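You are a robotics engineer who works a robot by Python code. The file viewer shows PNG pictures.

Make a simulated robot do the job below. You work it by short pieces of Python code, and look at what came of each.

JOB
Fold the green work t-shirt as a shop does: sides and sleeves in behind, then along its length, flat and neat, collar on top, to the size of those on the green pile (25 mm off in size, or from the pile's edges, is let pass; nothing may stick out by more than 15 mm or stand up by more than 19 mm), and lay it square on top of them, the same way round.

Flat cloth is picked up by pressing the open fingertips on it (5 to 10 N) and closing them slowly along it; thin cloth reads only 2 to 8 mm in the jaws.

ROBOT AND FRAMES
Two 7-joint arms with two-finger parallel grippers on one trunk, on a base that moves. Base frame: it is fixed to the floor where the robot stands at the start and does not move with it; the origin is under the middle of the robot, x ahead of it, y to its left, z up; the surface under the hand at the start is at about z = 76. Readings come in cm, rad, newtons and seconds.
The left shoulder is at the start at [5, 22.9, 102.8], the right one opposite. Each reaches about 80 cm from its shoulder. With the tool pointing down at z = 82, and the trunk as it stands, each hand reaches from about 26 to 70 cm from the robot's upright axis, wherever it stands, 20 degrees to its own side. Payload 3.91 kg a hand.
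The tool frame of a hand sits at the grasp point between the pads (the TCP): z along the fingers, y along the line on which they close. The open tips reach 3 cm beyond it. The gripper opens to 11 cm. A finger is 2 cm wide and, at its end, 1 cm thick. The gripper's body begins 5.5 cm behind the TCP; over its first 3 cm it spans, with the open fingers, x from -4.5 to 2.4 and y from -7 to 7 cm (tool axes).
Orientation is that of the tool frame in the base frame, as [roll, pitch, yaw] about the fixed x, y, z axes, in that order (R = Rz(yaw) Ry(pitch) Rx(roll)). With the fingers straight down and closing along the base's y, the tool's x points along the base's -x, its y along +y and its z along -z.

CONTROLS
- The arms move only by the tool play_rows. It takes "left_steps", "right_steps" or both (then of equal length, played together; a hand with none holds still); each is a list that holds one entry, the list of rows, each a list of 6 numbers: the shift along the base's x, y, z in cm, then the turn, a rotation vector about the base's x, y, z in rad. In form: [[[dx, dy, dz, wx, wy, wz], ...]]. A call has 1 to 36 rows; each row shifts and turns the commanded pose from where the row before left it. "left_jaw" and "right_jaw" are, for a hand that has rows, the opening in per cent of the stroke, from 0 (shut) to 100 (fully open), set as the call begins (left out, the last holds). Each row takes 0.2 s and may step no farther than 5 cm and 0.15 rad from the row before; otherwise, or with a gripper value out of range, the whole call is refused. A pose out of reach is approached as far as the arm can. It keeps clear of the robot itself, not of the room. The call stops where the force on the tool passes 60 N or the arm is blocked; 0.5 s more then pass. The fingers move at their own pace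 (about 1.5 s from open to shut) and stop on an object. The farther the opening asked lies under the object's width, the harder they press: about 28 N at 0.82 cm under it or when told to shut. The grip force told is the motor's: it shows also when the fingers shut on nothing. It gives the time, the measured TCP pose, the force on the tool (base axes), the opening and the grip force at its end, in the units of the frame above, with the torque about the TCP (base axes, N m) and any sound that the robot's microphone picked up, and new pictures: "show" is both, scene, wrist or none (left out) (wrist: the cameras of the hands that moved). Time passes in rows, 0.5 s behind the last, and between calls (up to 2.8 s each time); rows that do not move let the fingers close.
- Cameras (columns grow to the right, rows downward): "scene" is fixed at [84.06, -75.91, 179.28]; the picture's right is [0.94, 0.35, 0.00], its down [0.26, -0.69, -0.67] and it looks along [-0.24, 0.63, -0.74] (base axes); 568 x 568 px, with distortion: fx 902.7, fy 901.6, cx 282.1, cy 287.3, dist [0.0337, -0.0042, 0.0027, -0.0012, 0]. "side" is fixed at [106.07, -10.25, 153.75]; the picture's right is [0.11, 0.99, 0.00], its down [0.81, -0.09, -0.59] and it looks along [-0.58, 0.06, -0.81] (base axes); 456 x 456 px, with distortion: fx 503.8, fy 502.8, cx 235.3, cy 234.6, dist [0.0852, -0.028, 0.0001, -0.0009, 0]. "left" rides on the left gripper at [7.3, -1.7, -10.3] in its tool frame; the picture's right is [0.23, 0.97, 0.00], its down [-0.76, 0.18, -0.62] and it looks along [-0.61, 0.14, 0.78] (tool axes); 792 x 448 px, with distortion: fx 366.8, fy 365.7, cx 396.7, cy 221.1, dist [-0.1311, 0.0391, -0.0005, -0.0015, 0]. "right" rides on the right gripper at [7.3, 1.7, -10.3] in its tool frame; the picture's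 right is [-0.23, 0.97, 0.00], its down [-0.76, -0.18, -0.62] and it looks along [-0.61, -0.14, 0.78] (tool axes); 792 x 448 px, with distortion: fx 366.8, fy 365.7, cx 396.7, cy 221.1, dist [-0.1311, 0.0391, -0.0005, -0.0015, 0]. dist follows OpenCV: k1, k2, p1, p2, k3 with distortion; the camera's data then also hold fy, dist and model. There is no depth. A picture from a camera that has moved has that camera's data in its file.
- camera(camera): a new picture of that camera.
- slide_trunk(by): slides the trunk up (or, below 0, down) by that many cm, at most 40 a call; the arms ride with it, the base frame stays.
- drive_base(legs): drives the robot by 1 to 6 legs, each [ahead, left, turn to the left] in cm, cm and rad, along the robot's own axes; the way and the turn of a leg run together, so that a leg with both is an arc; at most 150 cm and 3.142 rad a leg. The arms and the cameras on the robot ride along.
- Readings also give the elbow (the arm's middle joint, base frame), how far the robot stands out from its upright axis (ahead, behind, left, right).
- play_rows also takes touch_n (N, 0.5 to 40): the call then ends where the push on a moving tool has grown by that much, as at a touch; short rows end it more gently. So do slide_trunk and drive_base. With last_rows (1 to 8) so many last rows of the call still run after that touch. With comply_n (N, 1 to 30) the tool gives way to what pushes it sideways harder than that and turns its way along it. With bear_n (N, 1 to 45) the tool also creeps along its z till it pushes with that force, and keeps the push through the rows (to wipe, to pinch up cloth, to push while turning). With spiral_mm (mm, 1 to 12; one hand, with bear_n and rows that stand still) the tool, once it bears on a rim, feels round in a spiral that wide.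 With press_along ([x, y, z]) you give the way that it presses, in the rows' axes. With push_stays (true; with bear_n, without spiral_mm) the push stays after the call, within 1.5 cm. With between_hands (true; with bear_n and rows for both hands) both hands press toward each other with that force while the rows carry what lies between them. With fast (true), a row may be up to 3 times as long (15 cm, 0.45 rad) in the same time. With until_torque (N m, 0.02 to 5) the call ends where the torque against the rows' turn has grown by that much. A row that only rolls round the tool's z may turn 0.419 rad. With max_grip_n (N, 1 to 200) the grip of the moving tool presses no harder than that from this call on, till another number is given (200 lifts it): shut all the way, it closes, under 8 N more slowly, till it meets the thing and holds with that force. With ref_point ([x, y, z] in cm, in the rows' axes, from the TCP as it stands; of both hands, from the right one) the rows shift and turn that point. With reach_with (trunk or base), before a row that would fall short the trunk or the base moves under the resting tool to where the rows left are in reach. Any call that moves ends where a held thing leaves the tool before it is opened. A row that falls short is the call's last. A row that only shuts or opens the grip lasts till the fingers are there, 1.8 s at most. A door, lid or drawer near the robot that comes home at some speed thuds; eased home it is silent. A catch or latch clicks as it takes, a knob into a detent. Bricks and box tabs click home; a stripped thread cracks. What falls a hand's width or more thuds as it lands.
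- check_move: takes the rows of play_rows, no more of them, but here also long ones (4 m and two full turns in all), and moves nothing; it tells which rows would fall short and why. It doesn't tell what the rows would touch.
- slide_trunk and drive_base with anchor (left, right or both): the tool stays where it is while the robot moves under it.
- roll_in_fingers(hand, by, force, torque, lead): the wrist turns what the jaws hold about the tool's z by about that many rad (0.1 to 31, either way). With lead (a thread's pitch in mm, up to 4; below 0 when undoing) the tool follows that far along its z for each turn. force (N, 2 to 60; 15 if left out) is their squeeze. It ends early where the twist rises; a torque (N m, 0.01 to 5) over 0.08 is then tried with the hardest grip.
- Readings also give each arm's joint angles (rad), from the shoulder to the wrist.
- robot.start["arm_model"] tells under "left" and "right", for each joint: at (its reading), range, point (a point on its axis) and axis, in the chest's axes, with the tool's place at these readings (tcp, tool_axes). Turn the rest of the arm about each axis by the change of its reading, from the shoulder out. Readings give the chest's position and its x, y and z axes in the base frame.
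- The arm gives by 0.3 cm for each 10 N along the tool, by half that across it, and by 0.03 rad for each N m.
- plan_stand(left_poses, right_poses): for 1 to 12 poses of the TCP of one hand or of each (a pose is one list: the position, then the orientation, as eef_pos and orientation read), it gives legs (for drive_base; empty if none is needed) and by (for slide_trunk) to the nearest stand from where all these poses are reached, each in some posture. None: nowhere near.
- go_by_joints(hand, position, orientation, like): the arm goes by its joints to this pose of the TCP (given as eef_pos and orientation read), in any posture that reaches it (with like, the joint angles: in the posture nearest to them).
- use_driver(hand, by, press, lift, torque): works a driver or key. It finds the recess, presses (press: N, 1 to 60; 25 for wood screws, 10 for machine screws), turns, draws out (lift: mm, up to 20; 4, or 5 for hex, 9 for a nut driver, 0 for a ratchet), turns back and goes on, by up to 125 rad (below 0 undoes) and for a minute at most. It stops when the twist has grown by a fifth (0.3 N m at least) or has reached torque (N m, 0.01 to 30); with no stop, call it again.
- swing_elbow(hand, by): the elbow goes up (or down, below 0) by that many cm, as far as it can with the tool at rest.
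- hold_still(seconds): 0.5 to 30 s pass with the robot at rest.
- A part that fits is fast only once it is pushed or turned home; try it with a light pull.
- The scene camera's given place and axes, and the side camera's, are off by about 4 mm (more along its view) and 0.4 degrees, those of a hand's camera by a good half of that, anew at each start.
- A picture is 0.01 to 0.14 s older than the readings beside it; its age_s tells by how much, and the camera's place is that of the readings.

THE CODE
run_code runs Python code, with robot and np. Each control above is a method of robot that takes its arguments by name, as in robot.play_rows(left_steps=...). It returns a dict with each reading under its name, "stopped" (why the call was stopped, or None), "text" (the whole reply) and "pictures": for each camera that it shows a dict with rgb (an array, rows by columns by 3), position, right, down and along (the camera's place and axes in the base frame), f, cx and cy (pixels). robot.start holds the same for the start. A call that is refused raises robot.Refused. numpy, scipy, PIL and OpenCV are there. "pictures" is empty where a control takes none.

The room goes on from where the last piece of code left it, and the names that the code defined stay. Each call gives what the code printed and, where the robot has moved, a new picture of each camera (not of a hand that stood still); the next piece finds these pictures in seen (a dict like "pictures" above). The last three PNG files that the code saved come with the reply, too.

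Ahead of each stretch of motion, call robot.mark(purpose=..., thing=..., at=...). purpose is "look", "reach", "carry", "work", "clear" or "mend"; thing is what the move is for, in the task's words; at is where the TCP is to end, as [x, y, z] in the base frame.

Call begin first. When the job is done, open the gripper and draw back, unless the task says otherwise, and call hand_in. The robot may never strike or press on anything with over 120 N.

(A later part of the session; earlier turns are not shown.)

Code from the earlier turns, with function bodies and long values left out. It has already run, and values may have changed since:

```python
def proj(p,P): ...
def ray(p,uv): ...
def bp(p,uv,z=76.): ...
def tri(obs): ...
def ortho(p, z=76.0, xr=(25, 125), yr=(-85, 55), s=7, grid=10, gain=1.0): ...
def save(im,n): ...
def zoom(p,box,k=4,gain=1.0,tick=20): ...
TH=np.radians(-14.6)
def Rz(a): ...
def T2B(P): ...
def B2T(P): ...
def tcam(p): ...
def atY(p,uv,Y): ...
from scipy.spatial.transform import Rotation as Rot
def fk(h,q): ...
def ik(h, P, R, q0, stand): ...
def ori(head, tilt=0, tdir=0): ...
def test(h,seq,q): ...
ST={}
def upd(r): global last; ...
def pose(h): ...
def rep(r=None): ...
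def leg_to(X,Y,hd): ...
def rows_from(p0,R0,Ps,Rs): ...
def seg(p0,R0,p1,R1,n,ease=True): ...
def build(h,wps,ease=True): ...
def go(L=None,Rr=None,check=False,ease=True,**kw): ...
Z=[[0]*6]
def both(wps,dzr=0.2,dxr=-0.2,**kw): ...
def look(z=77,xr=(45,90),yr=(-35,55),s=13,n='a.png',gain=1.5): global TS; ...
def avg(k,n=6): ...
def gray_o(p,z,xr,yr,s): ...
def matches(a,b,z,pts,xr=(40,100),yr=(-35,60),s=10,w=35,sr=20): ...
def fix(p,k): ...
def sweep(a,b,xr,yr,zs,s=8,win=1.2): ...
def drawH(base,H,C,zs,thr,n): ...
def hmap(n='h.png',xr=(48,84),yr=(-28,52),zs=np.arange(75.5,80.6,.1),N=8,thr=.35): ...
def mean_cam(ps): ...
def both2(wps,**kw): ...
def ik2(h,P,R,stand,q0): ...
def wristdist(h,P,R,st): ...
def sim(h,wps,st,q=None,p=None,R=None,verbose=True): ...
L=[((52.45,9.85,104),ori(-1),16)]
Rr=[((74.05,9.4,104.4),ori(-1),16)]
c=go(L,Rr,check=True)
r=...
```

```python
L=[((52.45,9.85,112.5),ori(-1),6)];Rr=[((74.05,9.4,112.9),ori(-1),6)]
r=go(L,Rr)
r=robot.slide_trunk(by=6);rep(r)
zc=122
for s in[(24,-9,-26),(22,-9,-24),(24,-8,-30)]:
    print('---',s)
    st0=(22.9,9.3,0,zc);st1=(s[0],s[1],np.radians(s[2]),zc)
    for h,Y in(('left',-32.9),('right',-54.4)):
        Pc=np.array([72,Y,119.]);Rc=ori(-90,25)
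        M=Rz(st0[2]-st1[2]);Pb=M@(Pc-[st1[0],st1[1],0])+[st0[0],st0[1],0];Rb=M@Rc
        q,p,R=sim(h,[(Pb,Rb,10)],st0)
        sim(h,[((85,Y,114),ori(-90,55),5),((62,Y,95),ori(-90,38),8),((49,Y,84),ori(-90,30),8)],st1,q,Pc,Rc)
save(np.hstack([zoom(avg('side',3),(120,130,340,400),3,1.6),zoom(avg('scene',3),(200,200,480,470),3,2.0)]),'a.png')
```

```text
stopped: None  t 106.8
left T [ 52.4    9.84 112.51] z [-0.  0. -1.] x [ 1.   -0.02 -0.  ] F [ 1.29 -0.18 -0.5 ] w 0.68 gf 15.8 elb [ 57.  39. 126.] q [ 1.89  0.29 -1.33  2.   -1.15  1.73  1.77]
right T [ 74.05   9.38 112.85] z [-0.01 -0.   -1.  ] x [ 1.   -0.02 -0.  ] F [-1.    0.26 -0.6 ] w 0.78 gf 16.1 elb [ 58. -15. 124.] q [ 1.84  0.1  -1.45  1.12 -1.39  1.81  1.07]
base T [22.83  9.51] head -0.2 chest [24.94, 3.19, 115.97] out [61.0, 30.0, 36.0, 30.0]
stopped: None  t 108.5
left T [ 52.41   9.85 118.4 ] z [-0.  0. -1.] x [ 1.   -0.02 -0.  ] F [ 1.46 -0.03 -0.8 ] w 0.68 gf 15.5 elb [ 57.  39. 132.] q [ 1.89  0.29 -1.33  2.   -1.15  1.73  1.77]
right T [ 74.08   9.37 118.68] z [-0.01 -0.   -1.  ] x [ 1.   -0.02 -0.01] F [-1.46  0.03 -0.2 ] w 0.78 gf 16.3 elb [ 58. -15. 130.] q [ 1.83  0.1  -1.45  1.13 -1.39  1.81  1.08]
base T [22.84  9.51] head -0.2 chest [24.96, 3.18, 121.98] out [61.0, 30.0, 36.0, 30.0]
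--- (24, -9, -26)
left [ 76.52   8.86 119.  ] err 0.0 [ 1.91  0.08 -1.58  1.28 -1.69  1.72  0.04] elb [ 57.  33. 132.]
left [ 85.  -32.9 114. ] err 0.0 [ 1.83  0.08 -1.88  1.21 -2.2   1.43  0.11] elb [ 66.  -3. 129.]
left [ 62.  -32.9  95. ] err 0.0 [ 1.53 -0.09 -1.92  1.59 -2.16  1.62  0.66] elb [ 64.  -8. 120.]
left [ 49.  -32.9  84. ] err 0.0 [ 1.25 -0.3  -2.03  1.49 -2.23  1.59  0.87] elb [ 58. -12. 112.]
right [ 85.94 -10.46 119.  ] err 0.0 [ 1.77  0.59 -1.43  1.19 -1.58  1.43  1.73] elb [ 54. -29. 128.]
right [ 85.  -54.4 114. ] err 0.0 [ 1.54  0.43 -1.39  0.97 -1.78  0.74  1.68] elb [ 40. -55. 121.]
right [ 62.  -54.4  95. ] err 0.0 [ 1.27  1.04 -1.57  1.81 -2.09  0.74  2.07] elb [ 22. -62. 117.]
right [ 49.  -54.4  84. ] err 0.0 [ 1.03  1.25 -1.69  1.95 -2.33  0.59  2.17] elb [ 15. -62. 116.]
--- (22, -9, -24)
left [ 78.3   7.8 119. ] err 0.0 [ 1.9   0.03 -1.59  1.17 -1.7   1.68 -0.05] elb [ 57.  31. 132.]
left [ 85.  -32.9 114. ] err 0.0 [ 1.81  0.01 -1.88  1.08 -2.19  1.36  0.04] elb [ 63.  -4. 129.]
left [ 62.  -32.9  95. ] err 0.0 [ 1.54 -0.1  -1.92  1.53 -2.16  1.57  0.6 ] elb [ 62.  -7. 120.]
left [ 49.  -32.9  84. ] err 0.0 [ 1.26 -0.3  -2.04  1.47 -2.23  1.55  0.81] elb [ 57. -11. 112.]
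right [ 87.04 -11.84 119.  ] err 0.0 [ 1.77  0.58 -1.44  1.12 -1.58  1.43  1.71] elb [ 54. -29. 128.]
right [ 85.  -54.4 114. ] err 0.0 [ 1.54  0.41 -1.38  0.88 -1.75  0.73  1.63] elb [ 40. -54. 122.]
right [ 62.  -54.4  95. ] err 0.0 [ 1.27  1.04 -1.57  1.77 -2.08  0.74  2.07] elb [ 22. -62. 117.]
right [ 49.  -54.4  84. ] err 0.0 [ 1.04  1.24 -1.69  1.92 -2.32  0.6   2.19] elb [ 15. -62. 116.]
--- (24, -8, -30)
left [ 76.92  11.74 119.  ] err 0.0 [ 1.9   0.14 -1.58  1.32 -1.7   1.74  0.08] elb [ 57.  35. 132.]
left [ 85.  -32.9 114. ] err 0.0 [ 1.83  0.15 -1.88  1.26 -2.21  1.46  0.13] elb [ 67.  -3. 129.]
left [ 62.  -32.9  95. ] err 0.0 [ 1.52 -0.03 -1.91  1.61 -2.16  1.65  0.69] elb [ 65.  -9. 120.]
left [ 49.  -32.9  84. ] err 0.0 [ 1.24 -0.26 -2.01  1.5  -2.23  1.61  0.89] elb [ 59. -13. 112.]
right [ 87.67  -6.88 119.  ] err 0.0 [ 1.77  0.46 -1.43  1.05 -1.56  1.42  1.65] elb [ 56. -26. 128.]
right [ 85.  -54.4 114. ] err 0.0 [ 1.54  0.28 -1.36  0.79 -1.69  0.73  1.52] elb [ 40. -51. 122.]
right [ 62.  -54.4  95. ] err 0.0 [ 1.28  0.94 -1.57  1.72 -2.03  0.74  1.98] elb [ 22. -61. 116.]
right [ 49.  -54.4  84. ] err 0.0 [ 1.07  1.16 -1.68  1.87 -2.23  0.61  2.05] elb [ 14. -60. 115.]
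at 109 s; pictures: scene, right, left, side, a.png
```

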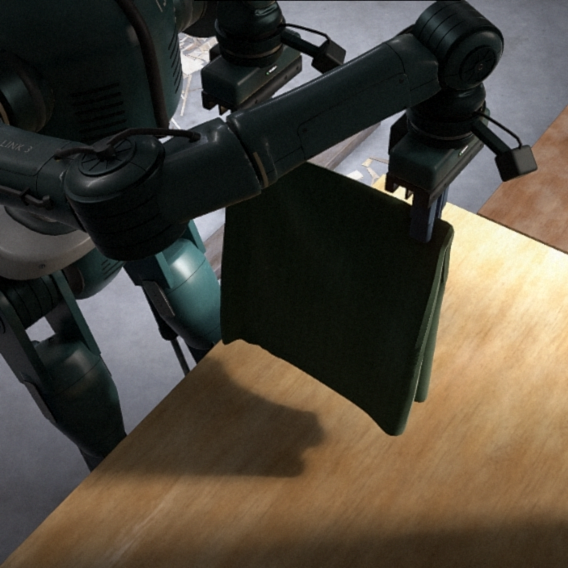

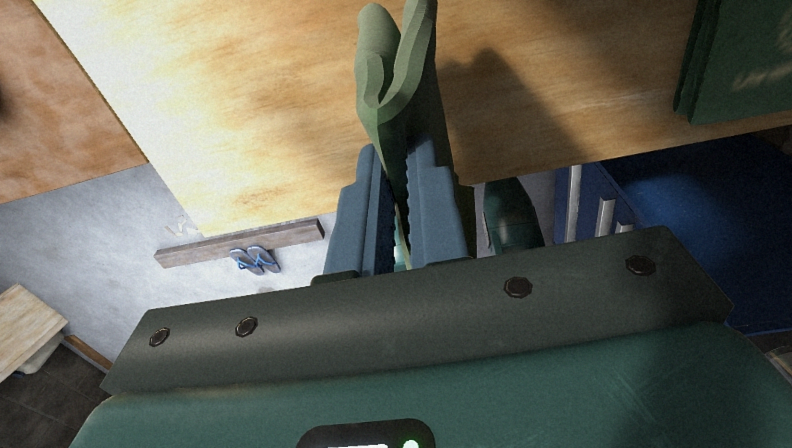

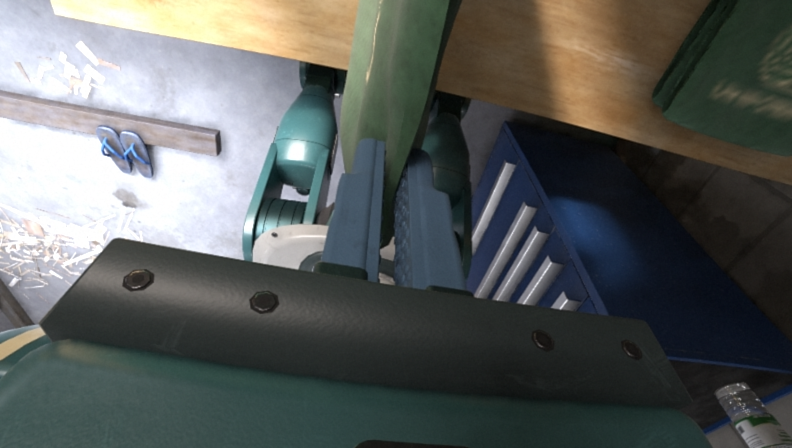

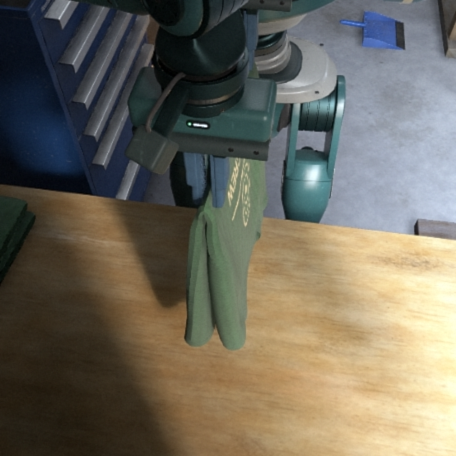

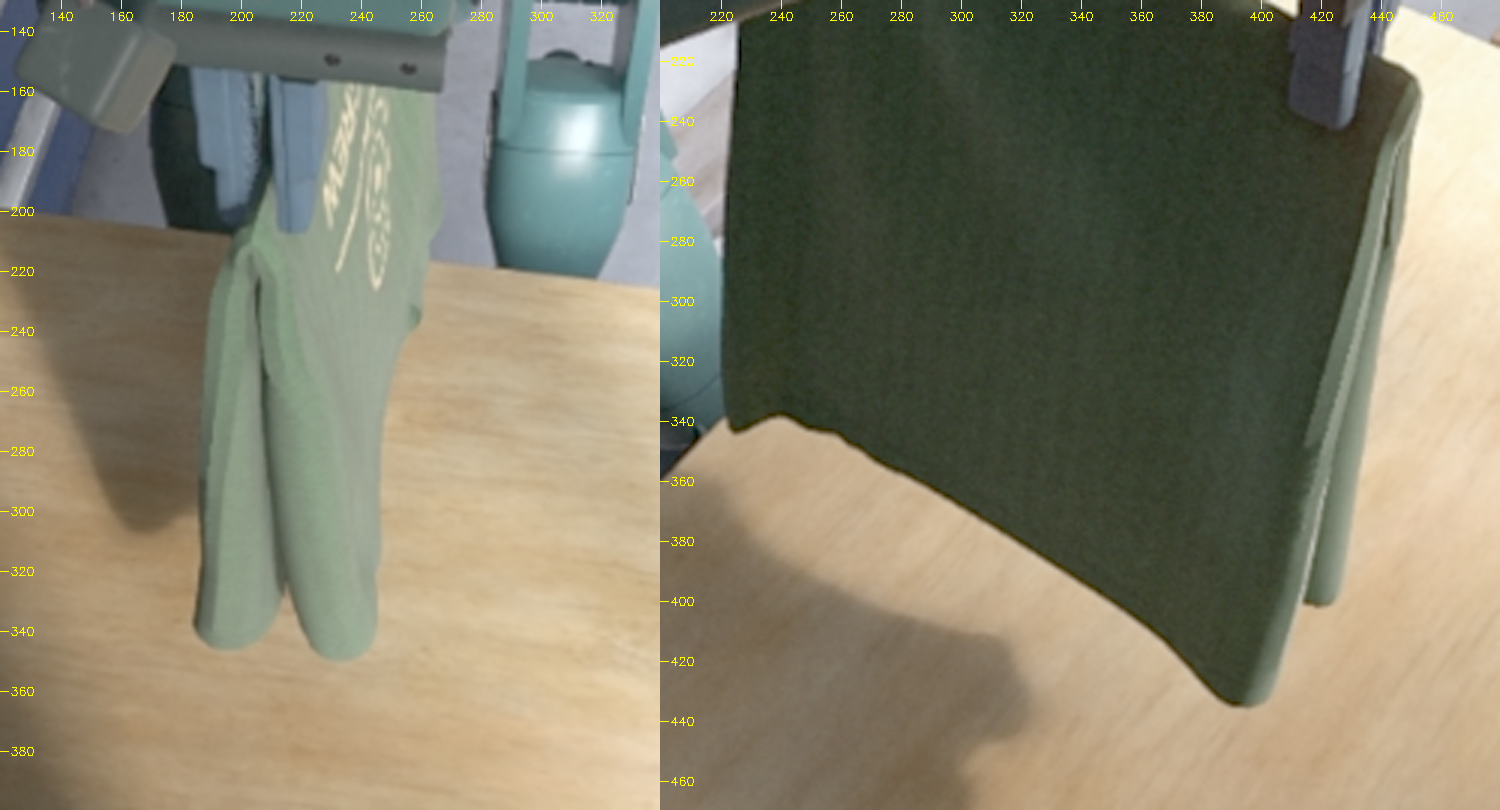

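```python
T13={k:tcam(p) for k,p in seen.items()}
cl=avg('left',8)
save(zoom(cl,(560,280,792,448),5,1.8),'a.png')
print('chest edge',bp(cl,[(665,355),(790,372)],97.5))
print('bottle base',bp(cl,[(733,395),(718,392),(750,390)],97))
print('bottom corner',bp(cl,[(505,122)],5), 'cam',cl['position'])
print('hem corner',tri([(T13['side'],(198,345)),(fix(T13['scene'],'scene'),(396,435))]),'shoulder',tri([(T13['side'],(234,349)),(fix(T13['scene'],'scene'),(421,401))]))
```

```text
chest edge [[ 15.94 -46.    97.5 ]
 [ 14.5  -77.37  97.5 ]]
bottle base [[  3.04 -75.57  97.  ]
 [  3.79 -70.69  97.  ]
 [  5.67 -77.49  97.  ]]
bottom corner [[ 16.34 -38.03   5.  ]] cam [ 59.75  11.32 128.74]
hem corner (array([75.57,  6.83, 82.79]), [array([-0.3,  0.8]), array([-0.6, -0.7])]) shoulder (array([75.92, 12.33, 84.05]), [array([-0.2,  0.6]), array([-0.4, -0.5])])
at 109 s; pictures: a.png
```

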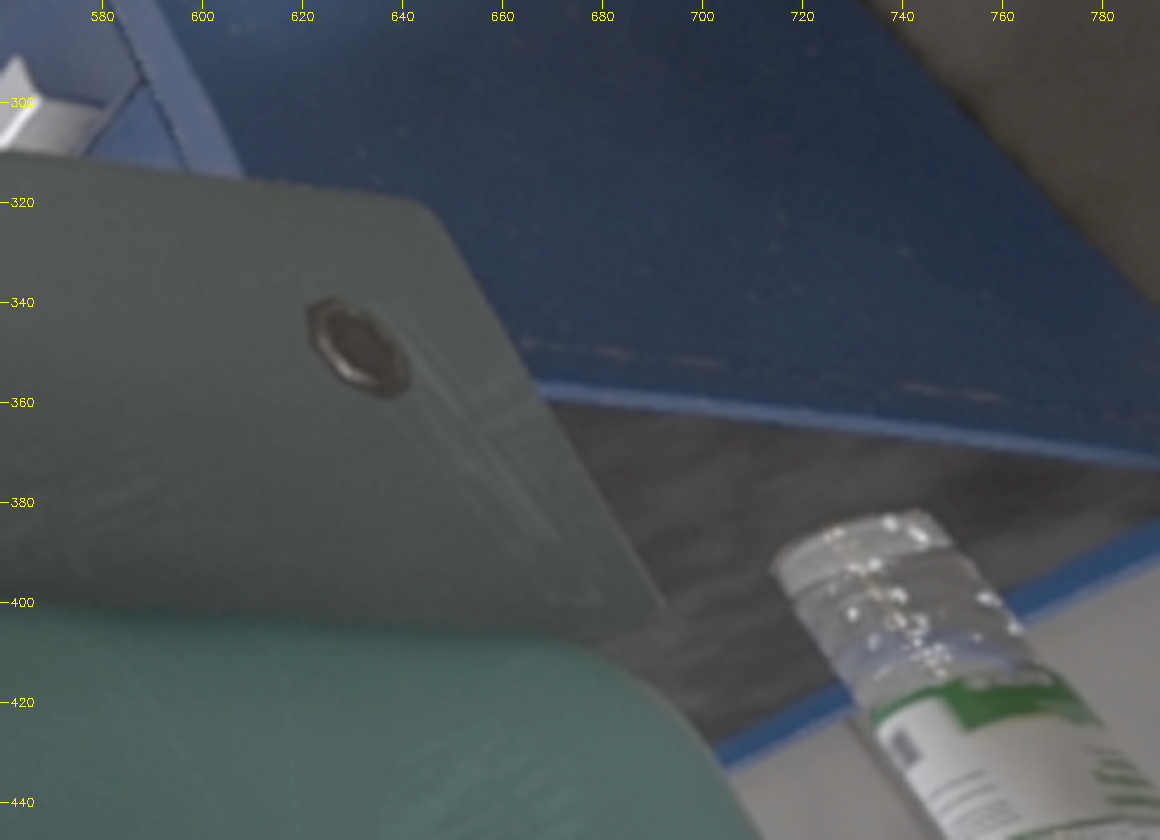

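```python
print('hem mid',atY(fix(T13['scene'],'scene'),[(330,390),(290,362),(225,343),(396,435)],6.0))
b=ST['robot x, y, heading'];bT=B2T([b[0],b[1],0]);st0=(bT[0],bT[1],b[2]-TH,122)
st1=(25,-9,np.radians(-26),122)
YC=-43.9;HS=10.78;YAW=-0.5
def hands(Xt,zt,tilt,yc=None,yaw=None,dz=0.35,dx=0.):
    yc=YC if yc is None else yc;yaw=YAW if yaw is None else yaw
    R=Rz(np.radians(yaw))@ori(-90,tilt);out=[]
    for sg,d,ex in((1,-dz/2,-dx/2),(-1,dz/2,dx/2)):
        tip=np.array([66,yc,0])+Rz(np.radians(yaw))@np.array([Xt-66+ex,sg*HS,zt+d])
        out.append((tip-3*R[:,2],R))
    return out
M=Rz(st0[2]-st1[2])
(Pl,Rl),(Pr,Rr_)=[(M@(P-[st1[0],st1[1],0])+[st0[0],st0[1],0],M@R) for P,R in hands(87.5,117,50)]
pl,R0l=pose('left');pr,R0r=pose('right')
# move the pair as one rigid bar
n=22;s=np.arange(1,n+1)/n;s=0.3*s+0.7*(0.5-0.5*np.cos(np.pi*s))
tl0=pl+3*R0l[:,2];tr0=pr+3*R0r[:,2];tl1=Pl+3*Rl[:,2];tr1=Pr+3*Rr_[:,2]
a0=np.arctan2(*(tr0-tl0)[1::-1]);a1=np.arctan2(*(tr1-tl1)[1::-1]);print(np.degrees([a0,a1]),Pl,Pr)
PL=[];PR=[];RL=[]
for k in s:
    a=a0+(a1-a0)*k;c=(tl0+tr0)/2*(1-k)+(tl1+tr1)/2*k;R=Rz(a+np.pi/2)@ori(-90,50*k**1.3)
    d=np.array([np.cos(a)*HS,np.sin(a)*HS,.175])
    PL.append(c-d-3*R[:,2]);PR.append(c+d-3*R[:,2]);RL.append(R)
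a=dict(left_steps=[rows_from(pl,R0l,PL,RL)],right_steps=[rows_from(pr,R0r,PR,RL)])
c=robot.check_move(**a);print(c['text'])
if 'every row is in reach' in c['text']:
    robot.mark(purpose='carry',thing='green work t-shirt',at=T2B([49.5,-54.5,84]).tolist())
    r=robot.play_rows(**a);rep(r)
```

```text
hem mid [[66.14  6.   85.61]
 [59.91  6.   86.75]
 [49.08  6.   82.88]
 [76.    6.   84.05]]
[ -1.3  -64.74] [ 87.7   13.84 118.75] [ 96.9   -5.65 119.1 ]
every row is in reach
stopped: None  t 114.3
left T [ 87.74  13.82 118.81] z [ 0.69  0.33 -0.64] x [ 0.43 -0.9  -0.  ] F [ 0.87 -1.74  0.5 ] w 0.68 gf 14.8 elb [ 57.  32. 134.] q [ 2.02  0.04 -1.99  1.16 -1.89  1.37  0.03]
right T [ 96.87  -5.61 119.19] z [ 0.69  0.32 -0.64] x [ 0.43 -0.9   0.01] F [-0.75  0.11 -0.7 ] w 0.76 gf 15.1 elb [ 57. -24. 125.] q [ 1.67  0.41 -1.41  0.93 -1.69  0.92  1.66]
base T [22.84  9.51] head -0.2 chest [24.92, 3.19, 121.91] out [77.0, 30.0, 30.0, 40.0]
at 115 s; pictures: scene, right, left, side
```

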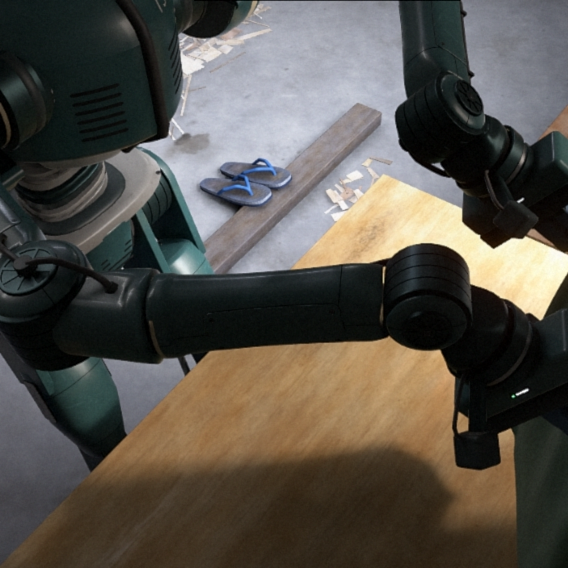

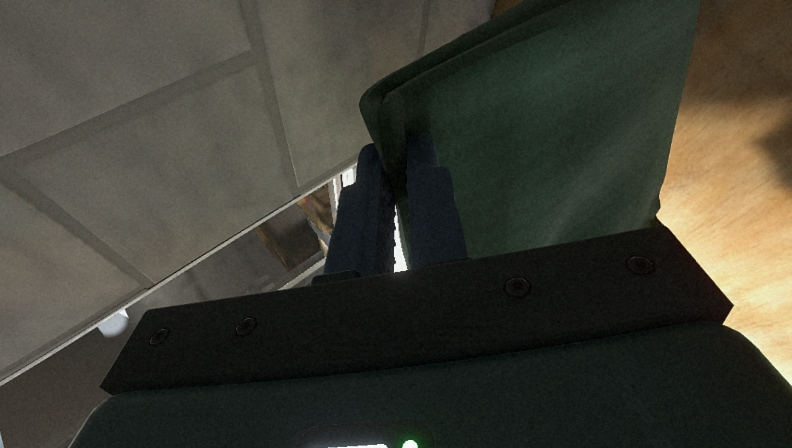

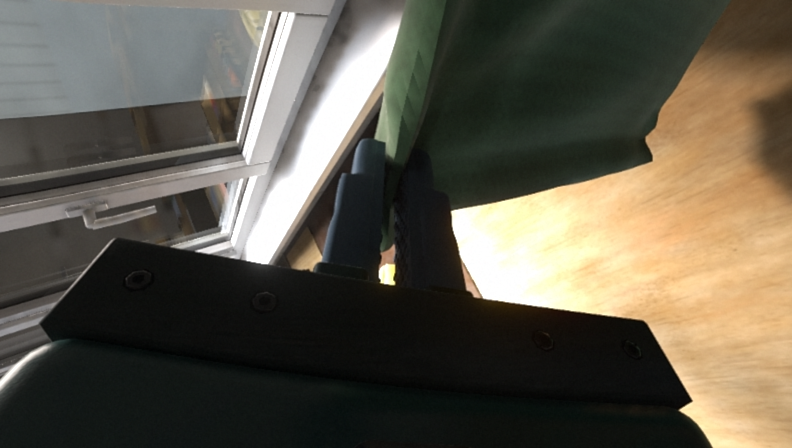

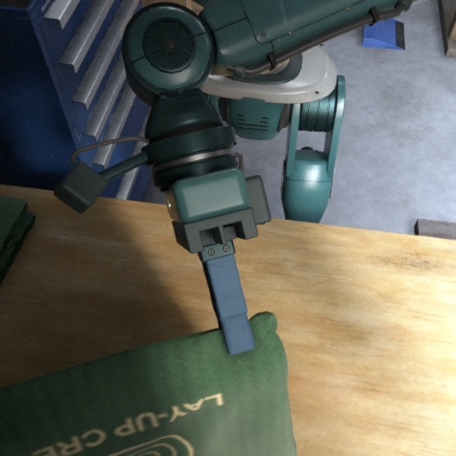

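```python
l=leg_to(25,-9,-26);print(l)
r=robot.drive_base(legs=[l]);rep(r)
```

```text
[6.360320710296374, -17.689173922452905, -0.4496036763096979]
stopped: stopped in leg 1: the robot was blocked (the scanner: something stands in the base's way); the commanded pose is now the measured one  t 122.5
left T [ 89.3   -1.97 118.81] z [ 0.73  0.22 -0.64] x [ 0.29 -0.96 -0.  ] F [ 0.47 -1.43  0.6 ] w 0.68 gf 14.9 elb [ 61.  20. 135.] q [ 2.02  0.04 -1.99  1.17 -1.89  1.37  0.03]
right T [ 95.48 -22.49 119.26] z [ 0.73  0.21 -0.64] x [ 0.29 -0.96  0.01] F [-0.82 -0.01 -0.3 ] w 0.76 gf 15.6 elb [ 53. -35. 125.] q [ 1.67  0.41 -1.41  0.93 -1.69  0.92  1.65]
base T [25.    3.37] head -8.8 chest [25.01, -3.09, 121.91] out [77.0, 30.0, 30.0, 40.0]
at 123 s; pictures: scene, right, left, side
```

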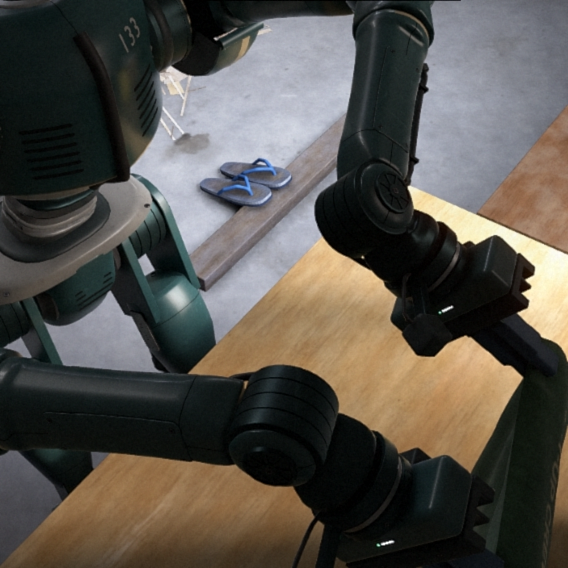

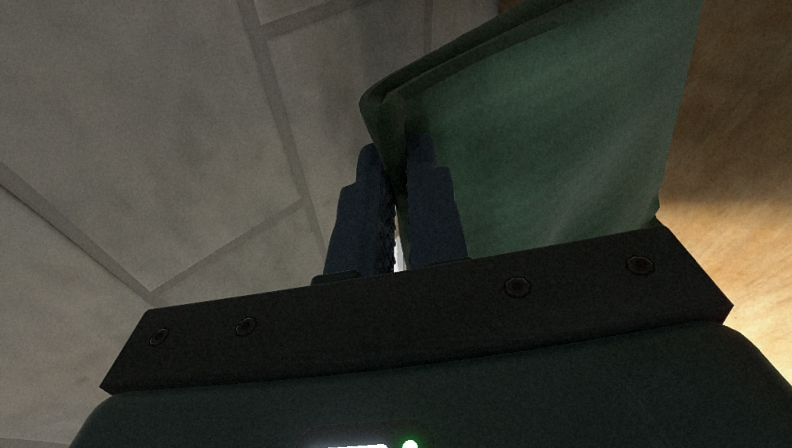

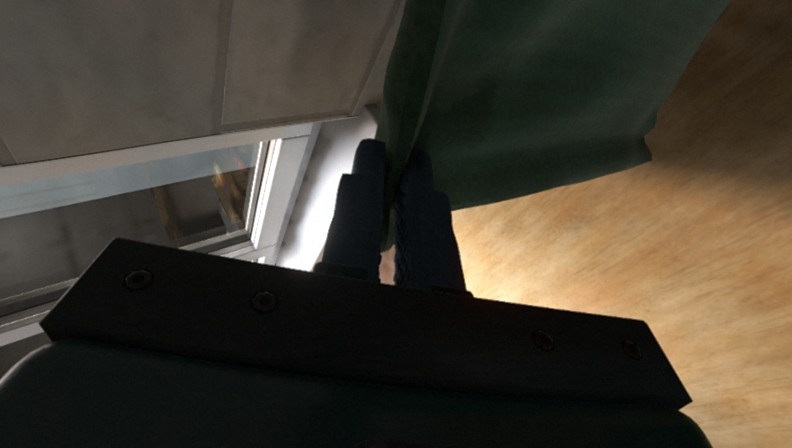

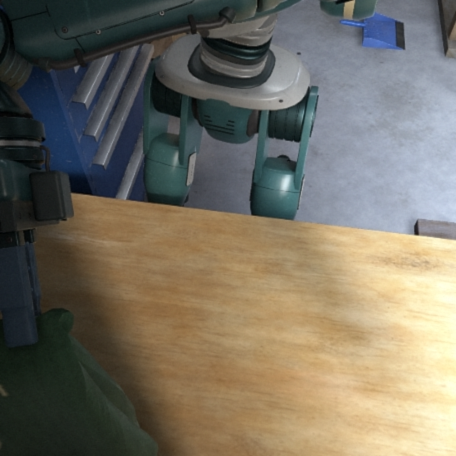

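```python
def leg_between(a,b):
    dth=np.radians(b[2]-a[2]);d=(Rz(np.radians(a[2])).T@np.array([b[0]-a[0],b[1]-a[1],0]))[:2]
    if abs(dth)>1e-4:
        V=np.array([[np.sin(dth),-(1-np.cos(dth))],[1-np.cos(dth),np.sin(dth)]])/dth;d=np.linalg.solve(V,d)
    return [float(d[0]),float(d[1]),float(dth)]
legs=[leg_to(22,-1,-12),leg_between((22,-1,-12),(20.8,-7,-20))];print(legs)
r=robot.drive_base(legs=legs);rep(r)
```

```text
[[-2.1584547497165403, -4.840591762128161, -0.05525758103049172], [0.500716739444309, -6.103291578389494, -0.13962634015954636]]
stopped: stopped in leg 2: the robot was blocked (the scanner: something stands in the base's way); the commanded pose is now the measured one  t 130.6
left T [ 84.05 -19.85 118.85] z [ 0.76  0.11 -0.64] x [ 0.14 -0.99 -0.  ] F [ 0.5  -1.52  0.2 ] w 0.68 gf 14.6 elb [ 60.   6. 135.] q [ 2.02  0.04 -1.99  1.17 -1.89  1.37  0.03]
right T [ 87.11 -41.1  119.24] z [ 0.76  0.1  -0.64] x [ 0.14 -0.99  0.01] F [-0.75  0.11 -0.6 ] w 0.76 gf 15.4 elb [ 44. -47. 125.] q [ 1.67  0.41 -1.41  0.93 -1.69  0.92  1.65]
base T [21.22 -4.81] head -17.7 chest [19.27, -10.25, 121.9] out [77.0, 30.0, 30.0, 40.0]
at 131 s; pictures: scene, right, left, side
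```

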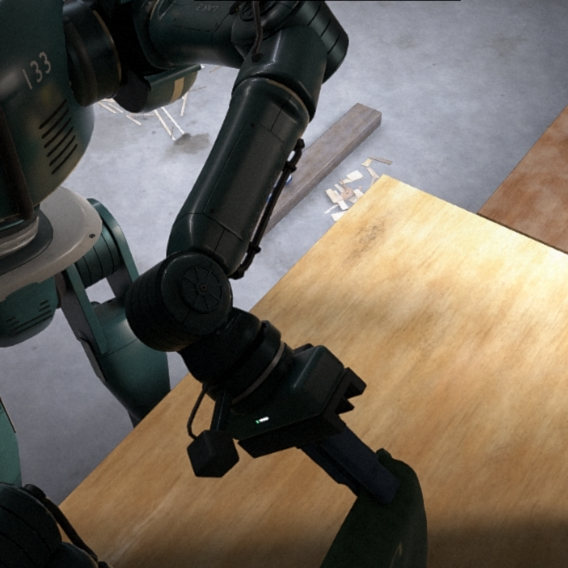

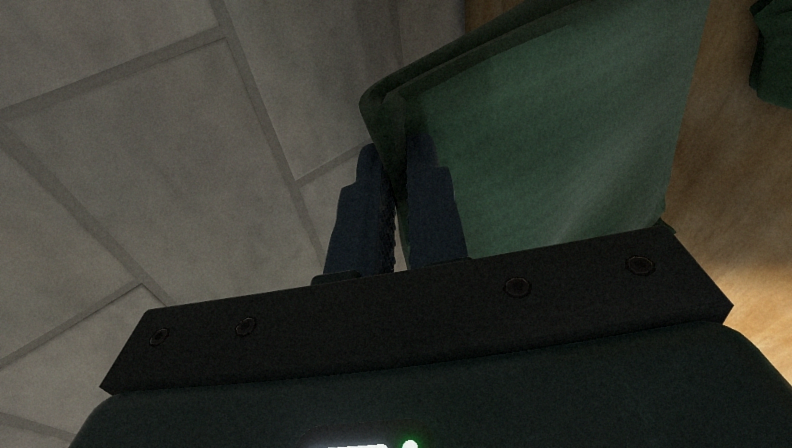

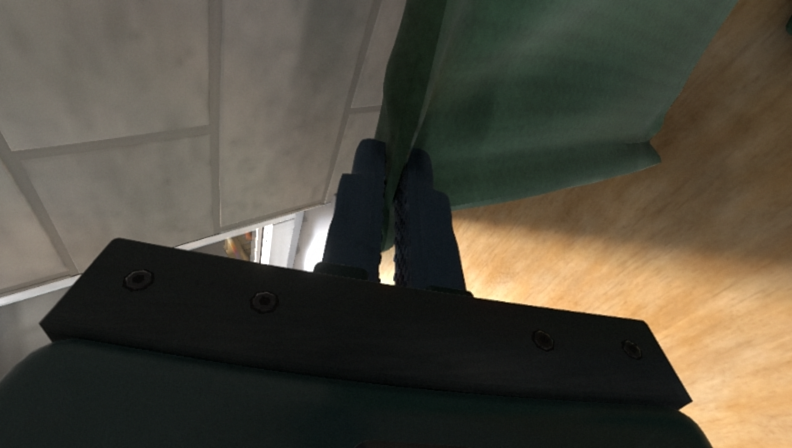

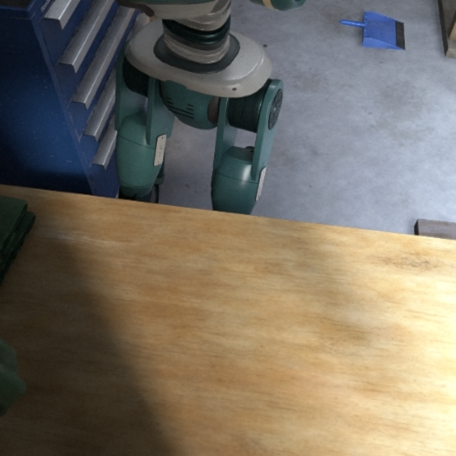

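```python
rep()
b=ST['robot x, y, heading'];bT=B2T([b[0],b[1],0]);stn=(bT[0],bT[1],b[2]-TH,ST['chest position'][2])
def hands2(Xt,zt,tilt,lean=0.,yc=None,yaw=None,dz=0.35,dx=0.):
    yc=YC if yc is None else yc;yaw=YAW if yaw is None else yaw
    R=Rz(np.radians(yaw))@ori(-90,tilt);out=[]
    for sg,d,ex,ln in((1,-dz/2,-dx/2,lean),(-1,dz/2,dx/2,0)):
        # lean: about the closing axis, fingers toward the tool's +x (that is, -Y)
        Q=R@Rot.from_rotvec([0,np.radians(ln),0]).as_matrix()
        tip=np.array([66,yc,0])+Rz(np.radians(yaw))@np.array([Xt-66+ex,sg*HS,zt+d])
        out.append((tip-3*Q[:,2],Q))
    return out
def lay(wps,**k):
    L=[];Rr=[]
    for X,z,t,ln,n in wps:
        a,b=hands2(X,z,t,ln,**k);L.append((a[0],a[1],n));Rr.append((b[0],b[1],n))
    return L,Rr
print(hands2(60,90,30,10)[0][1][:,2])
for name,ln in(('no lean',0),('lean',10)):
    w=[(86,115,64,0,6),(82,108.5,60,0,3),(70,99.8,45,0,5),(62,91.8,36,ln*.5,4),(56,85.5,30,ln*.9,4),(51.2,81.3,28,ln,4)]
    L,Rr=lay(w);print('==',name)
    sim('left',L,stn);sim('right',Rr,stn)
    go(L,Rr,check=True)
T14={k:avg(k,6) for k in('left','right')}
save(np.vstack([zoom(T14['right'],(340,0,792,260),3,2.2),zoom(T14['left'],(340,0,792,240),3,2.2)]),'a.png')
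```

```text
left T [ 84.05 -19.85 118.85] z [ 0.76  0.11 -0.64] x [ 0.14 -0.99 -0.  ] F [ 0.5  -1.52  0.2 ] w 0.68 gf 14.6 elb [ 60.   6. 135.] q [ 2.02  0.04 -1.99  1.17 -1.89  1.37  0.03]
right T [ 87.11 -41.1  119.24] z [ 0.76  0.1  -0.64] x [ 0.14 -0.99  0.01] F [-0.75  0.11 -0.6 ] w 0.76 gf 15.4 elb [ 44. -47. 125.] q [ 1.67  0.41 -1.41  0.93 -1.69  0.92  1.65]
base T [21.22 -4.81] head -17.7 chest [19.27, -10.25, 121.9] out [77.0, 30.0, 30.0, 40.0]
[ 0.49 -0.18 -0.85]
== no lean
left [ 83.4  -33.27 116.14] err 0.0 [ 1.74 -0.35 -1.85  0.66 -2.33  1.27 -0.06] elb [ 56.  -5. 126.]
left [ 79.5  -33.24 109.83] err 0.0 [ 1.67 -0.31 -1.87  0.85 -2.34  1.35  0.09] elb [ 57.  -4. 124.]
left [ 67.97 -33.14 101.75] err 0.0 [ 1.58 -0.3  -1.82  1.14 -2.23  1.52  0.27] elb [ 57.  -4. 122.]
left [ 60.33 -33.07  94.05] err 0.0 [ 1.43 -0.35 -1.85  1.2  -2.21  1.53  0.39] elb [ 56.  -5. 117.]
left [ 54.59 -33.02  87.92] err 0.0 [ 0.99 -0.35 -1.58  1.18 -2.65  1.68  0.25] elb [ 52.  -4. 106.]
left [ 49.89 -32.98  83.77] err 1.0 [ 0.81 -0.35 -1.57  1.21 -2.8   1.68  0.26] elb [ 49.  -3. 102.]
right [ 83.21 -54.83 116.49] err 0.0 [ 1.52  0.74 -1.37  1.1  -1.76  0.59  1.66] elb [ 36. -54. 121.]
right [ 79.31 -54.8  110.17] err 0.0 [ 1.43  0.86 -1.41  1.28 -1.86  0.56  1.79] elb [ 33. -56. 119.]
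right [ 67.78 -54.7  102.1 ] err 0.0 [ 1.36  1.13 -1.49  1.64 -1.9   0.7   1.9 ] elb [ 25. -59. 119.]
right [ 60.14 -54.63  94.4 ] err 0.0 [ 1.25  1.26 -1.58  1.77 -1.95  0.69  1.93] elb [ 21. -59. 118.]
right [ 54.41 -54.58  88.27] err 0.0 [ 1.15  1.32 -1.65  1.81 -2.01  0.63  1.95] elb [ 18. -59. 118.]
right [ 49.7  -54.54  84.12] err 0.0 [ 1.06  1.38 -1.71  1.84 -2.12  0.53  2.01] elb [ 16. -59. 118.]
left hand would fall short: row 25, 26 (row 25: the arm would meet the robot's body; short by 0.4 cm and 0.0 rad; the last pose is in reach with the trunk moved by -5.0 cm; with reach_with the robot looks for a place from which the rows are in reach)
== lean
left [ 83.4  -33.27 116.14] err 0.0 [ 1.74 -0.35 -1.85  0.66 -2.33  1.27 -0.06] elb [ 56.  -5. 126.]
left [ 79.5  -33.24 109.83] err 0.0 [ 1.67 -0.31 -1.87  0.85 -2.34  1.35  0.09] elb [ 57.  -4. 124.]
left [ 67.97 -33.14 101.75] err 0.0 [ 1.58 -0.3  -1.82  1.14 -2.23  1.52  0.27] elb [ 57.  -4. 122.]
left [ 60.34 -32.81  94.04] err 0.0 [ 1.44 -0.28 -1.85  1.31 -2.26  1.47  0.43] elb [ 57.  -3. 117.]
left [ 54.62 -32.55  87.89] err 0.0 [ 1.3  -0.29 -1.91  1.36 -2.33  1.39  0.55] elb [ 56.  -3. 114.]
left [ 49.91 -32.46  83.73] err 0.0 [ 1.2  -0.35 -1.98  1.34 -2.39  1.37  0.64] elb [ 54.  -4. 111.]
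right [ 83.21 -54.83 116.49] err 0.0 [ 1.52  0.74 -1.37  1.1  -1.76  0.59  1.66] elb [ 36. -54. 121.]
right [ 79.31 -54.8  110.17] err 0.0 [ 1.43  0.86 -1.41  1.28 -1.86  0.56  1.79] elb [ 33. -56. 119.]
right [ 67.78 -54.7  102.1 ] err 0.0 [ 1.36  1.13 -1.49  1.64 -1.9   0.7   1.9 ] elb [ 25. -59. 119.]
right [ 60.14 -54.63  94.4 ] err 0.0 [ 1.25  1.26 -1.58  1.77 -1.95  0.69  1.93] elb [ 21. -59. 118.]
right [ 54.41 -54.58  88.27] err 0.0 [ 1.15  1.32 -1.65  1.81 -2.01  0.63  1.95] elb [ 18. -59. 118.]
right [ 49.7  -54.54  84.12] err 0.0 [ 1.06  1.38 -1.71  1.84 -2.12  0.53  2.01] elb [ 16. -59. 118.]
every row is in reach
at 131 s; pictures: scene, side, a.png
```

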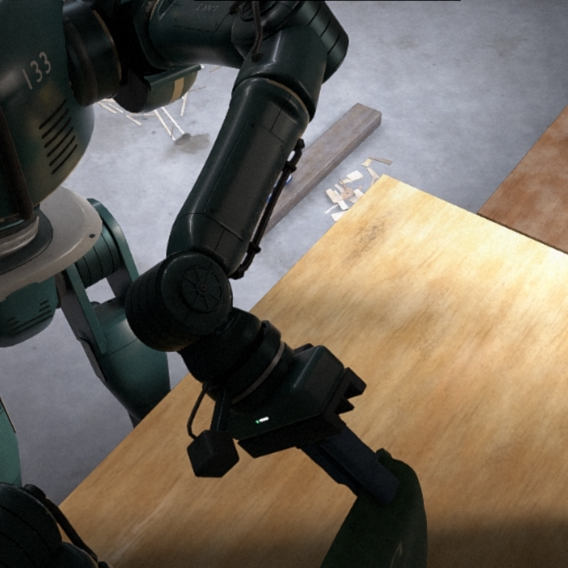

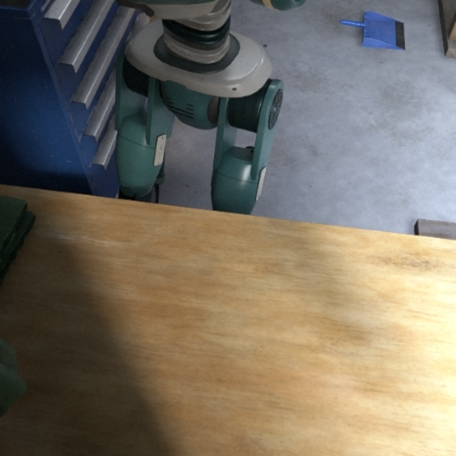

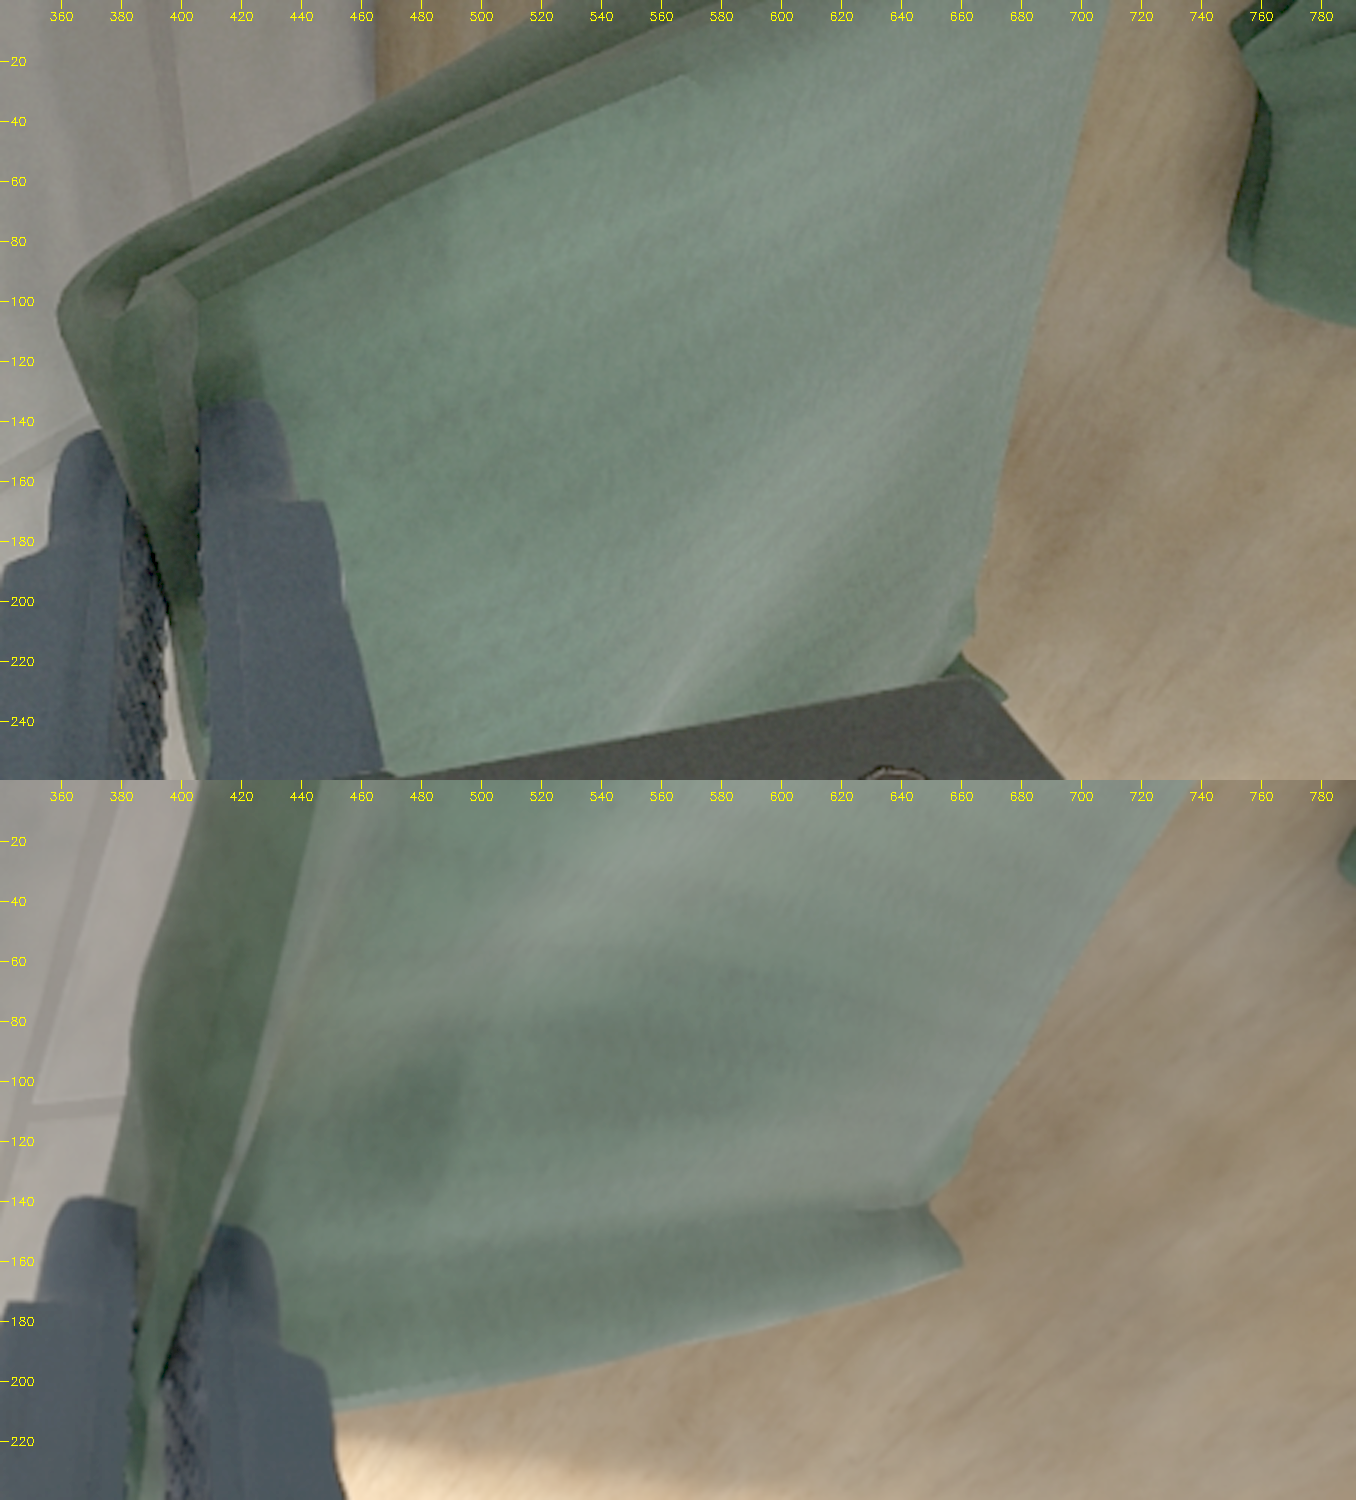

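```python
print('hem corner',tri([(T14['left'],(660,161)),(T14['right'],(675,232))]))
print('hem kink',tri([(T14['left'],(662,122)),(T14['right'],(664,205))]))
print('pile far-left corner, peak',bp(T14['right'],[(757,97),(753,15)],79.0))
robot.mark(purpose='carry',thing='green work t-shirt',at=T2B([49.7,-54.5,84]).tolist())
L,Rr=lay([(85.5,114.5,60,0,11)])
c=go(L,Rr,check=True)
if 'every row is in reach' in c['text']:
    r=go(L,Rr)
    T15={k:avg(k,4) for k in('left','right')}
    save(np.vstack([zoom(T15['right'],(340,0,792,260),3,2.2),zoom(T15['left'],(340,0,792,240),3,2.2)]),'a.png')
```

```text
hem corner (array([ 81.12, -17.86,  86.29]), [array([0.3, 0.2]), array([-0.2, -0.1])])
hem kink (array([ 83.38, -20.79,  86.5 ]), [array([0.2, 0.2]), array([-0.2, -0.1])])
pile far-left corner, peak [[ 81.02 -31.37  79.  ]
 [ 84.5  -38.16  79.  ]]
every row is in reach
stopped: None  t 133.7
left T [ 83.02 -33.31 115.78] z [ 0.86 -0.01 -0.5 ] x [-0.01 -1.   -0.  ] F [ 0.14 -1.72  0.3 ] w 0.68 gf 14.1 elb [ 55.  -6. 128.] q [ 1.82 -0.38 -2.04  0.64 -2.02  1.21 -0.07]
right T [ 82.76 -54.83 116.15] z [ 0.86 -0.01 -0.5 ] x [-0.01 -1.    0.  ] F [-0.78  0.21 -0.5 ] w 0.76 gf 15.2 elb [ 37. -54. 121.] q [ 1.53  0.73 -1.36  1.09 -1.76  0.68  1.66]
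base T [21.22 -4.81] head -17.7 chest [19.28, -10.25, 121.9] out [77.0, 30.0, 30.0, 48.0]
at 134 s; pictures: scene, right, left, side, a.png
```

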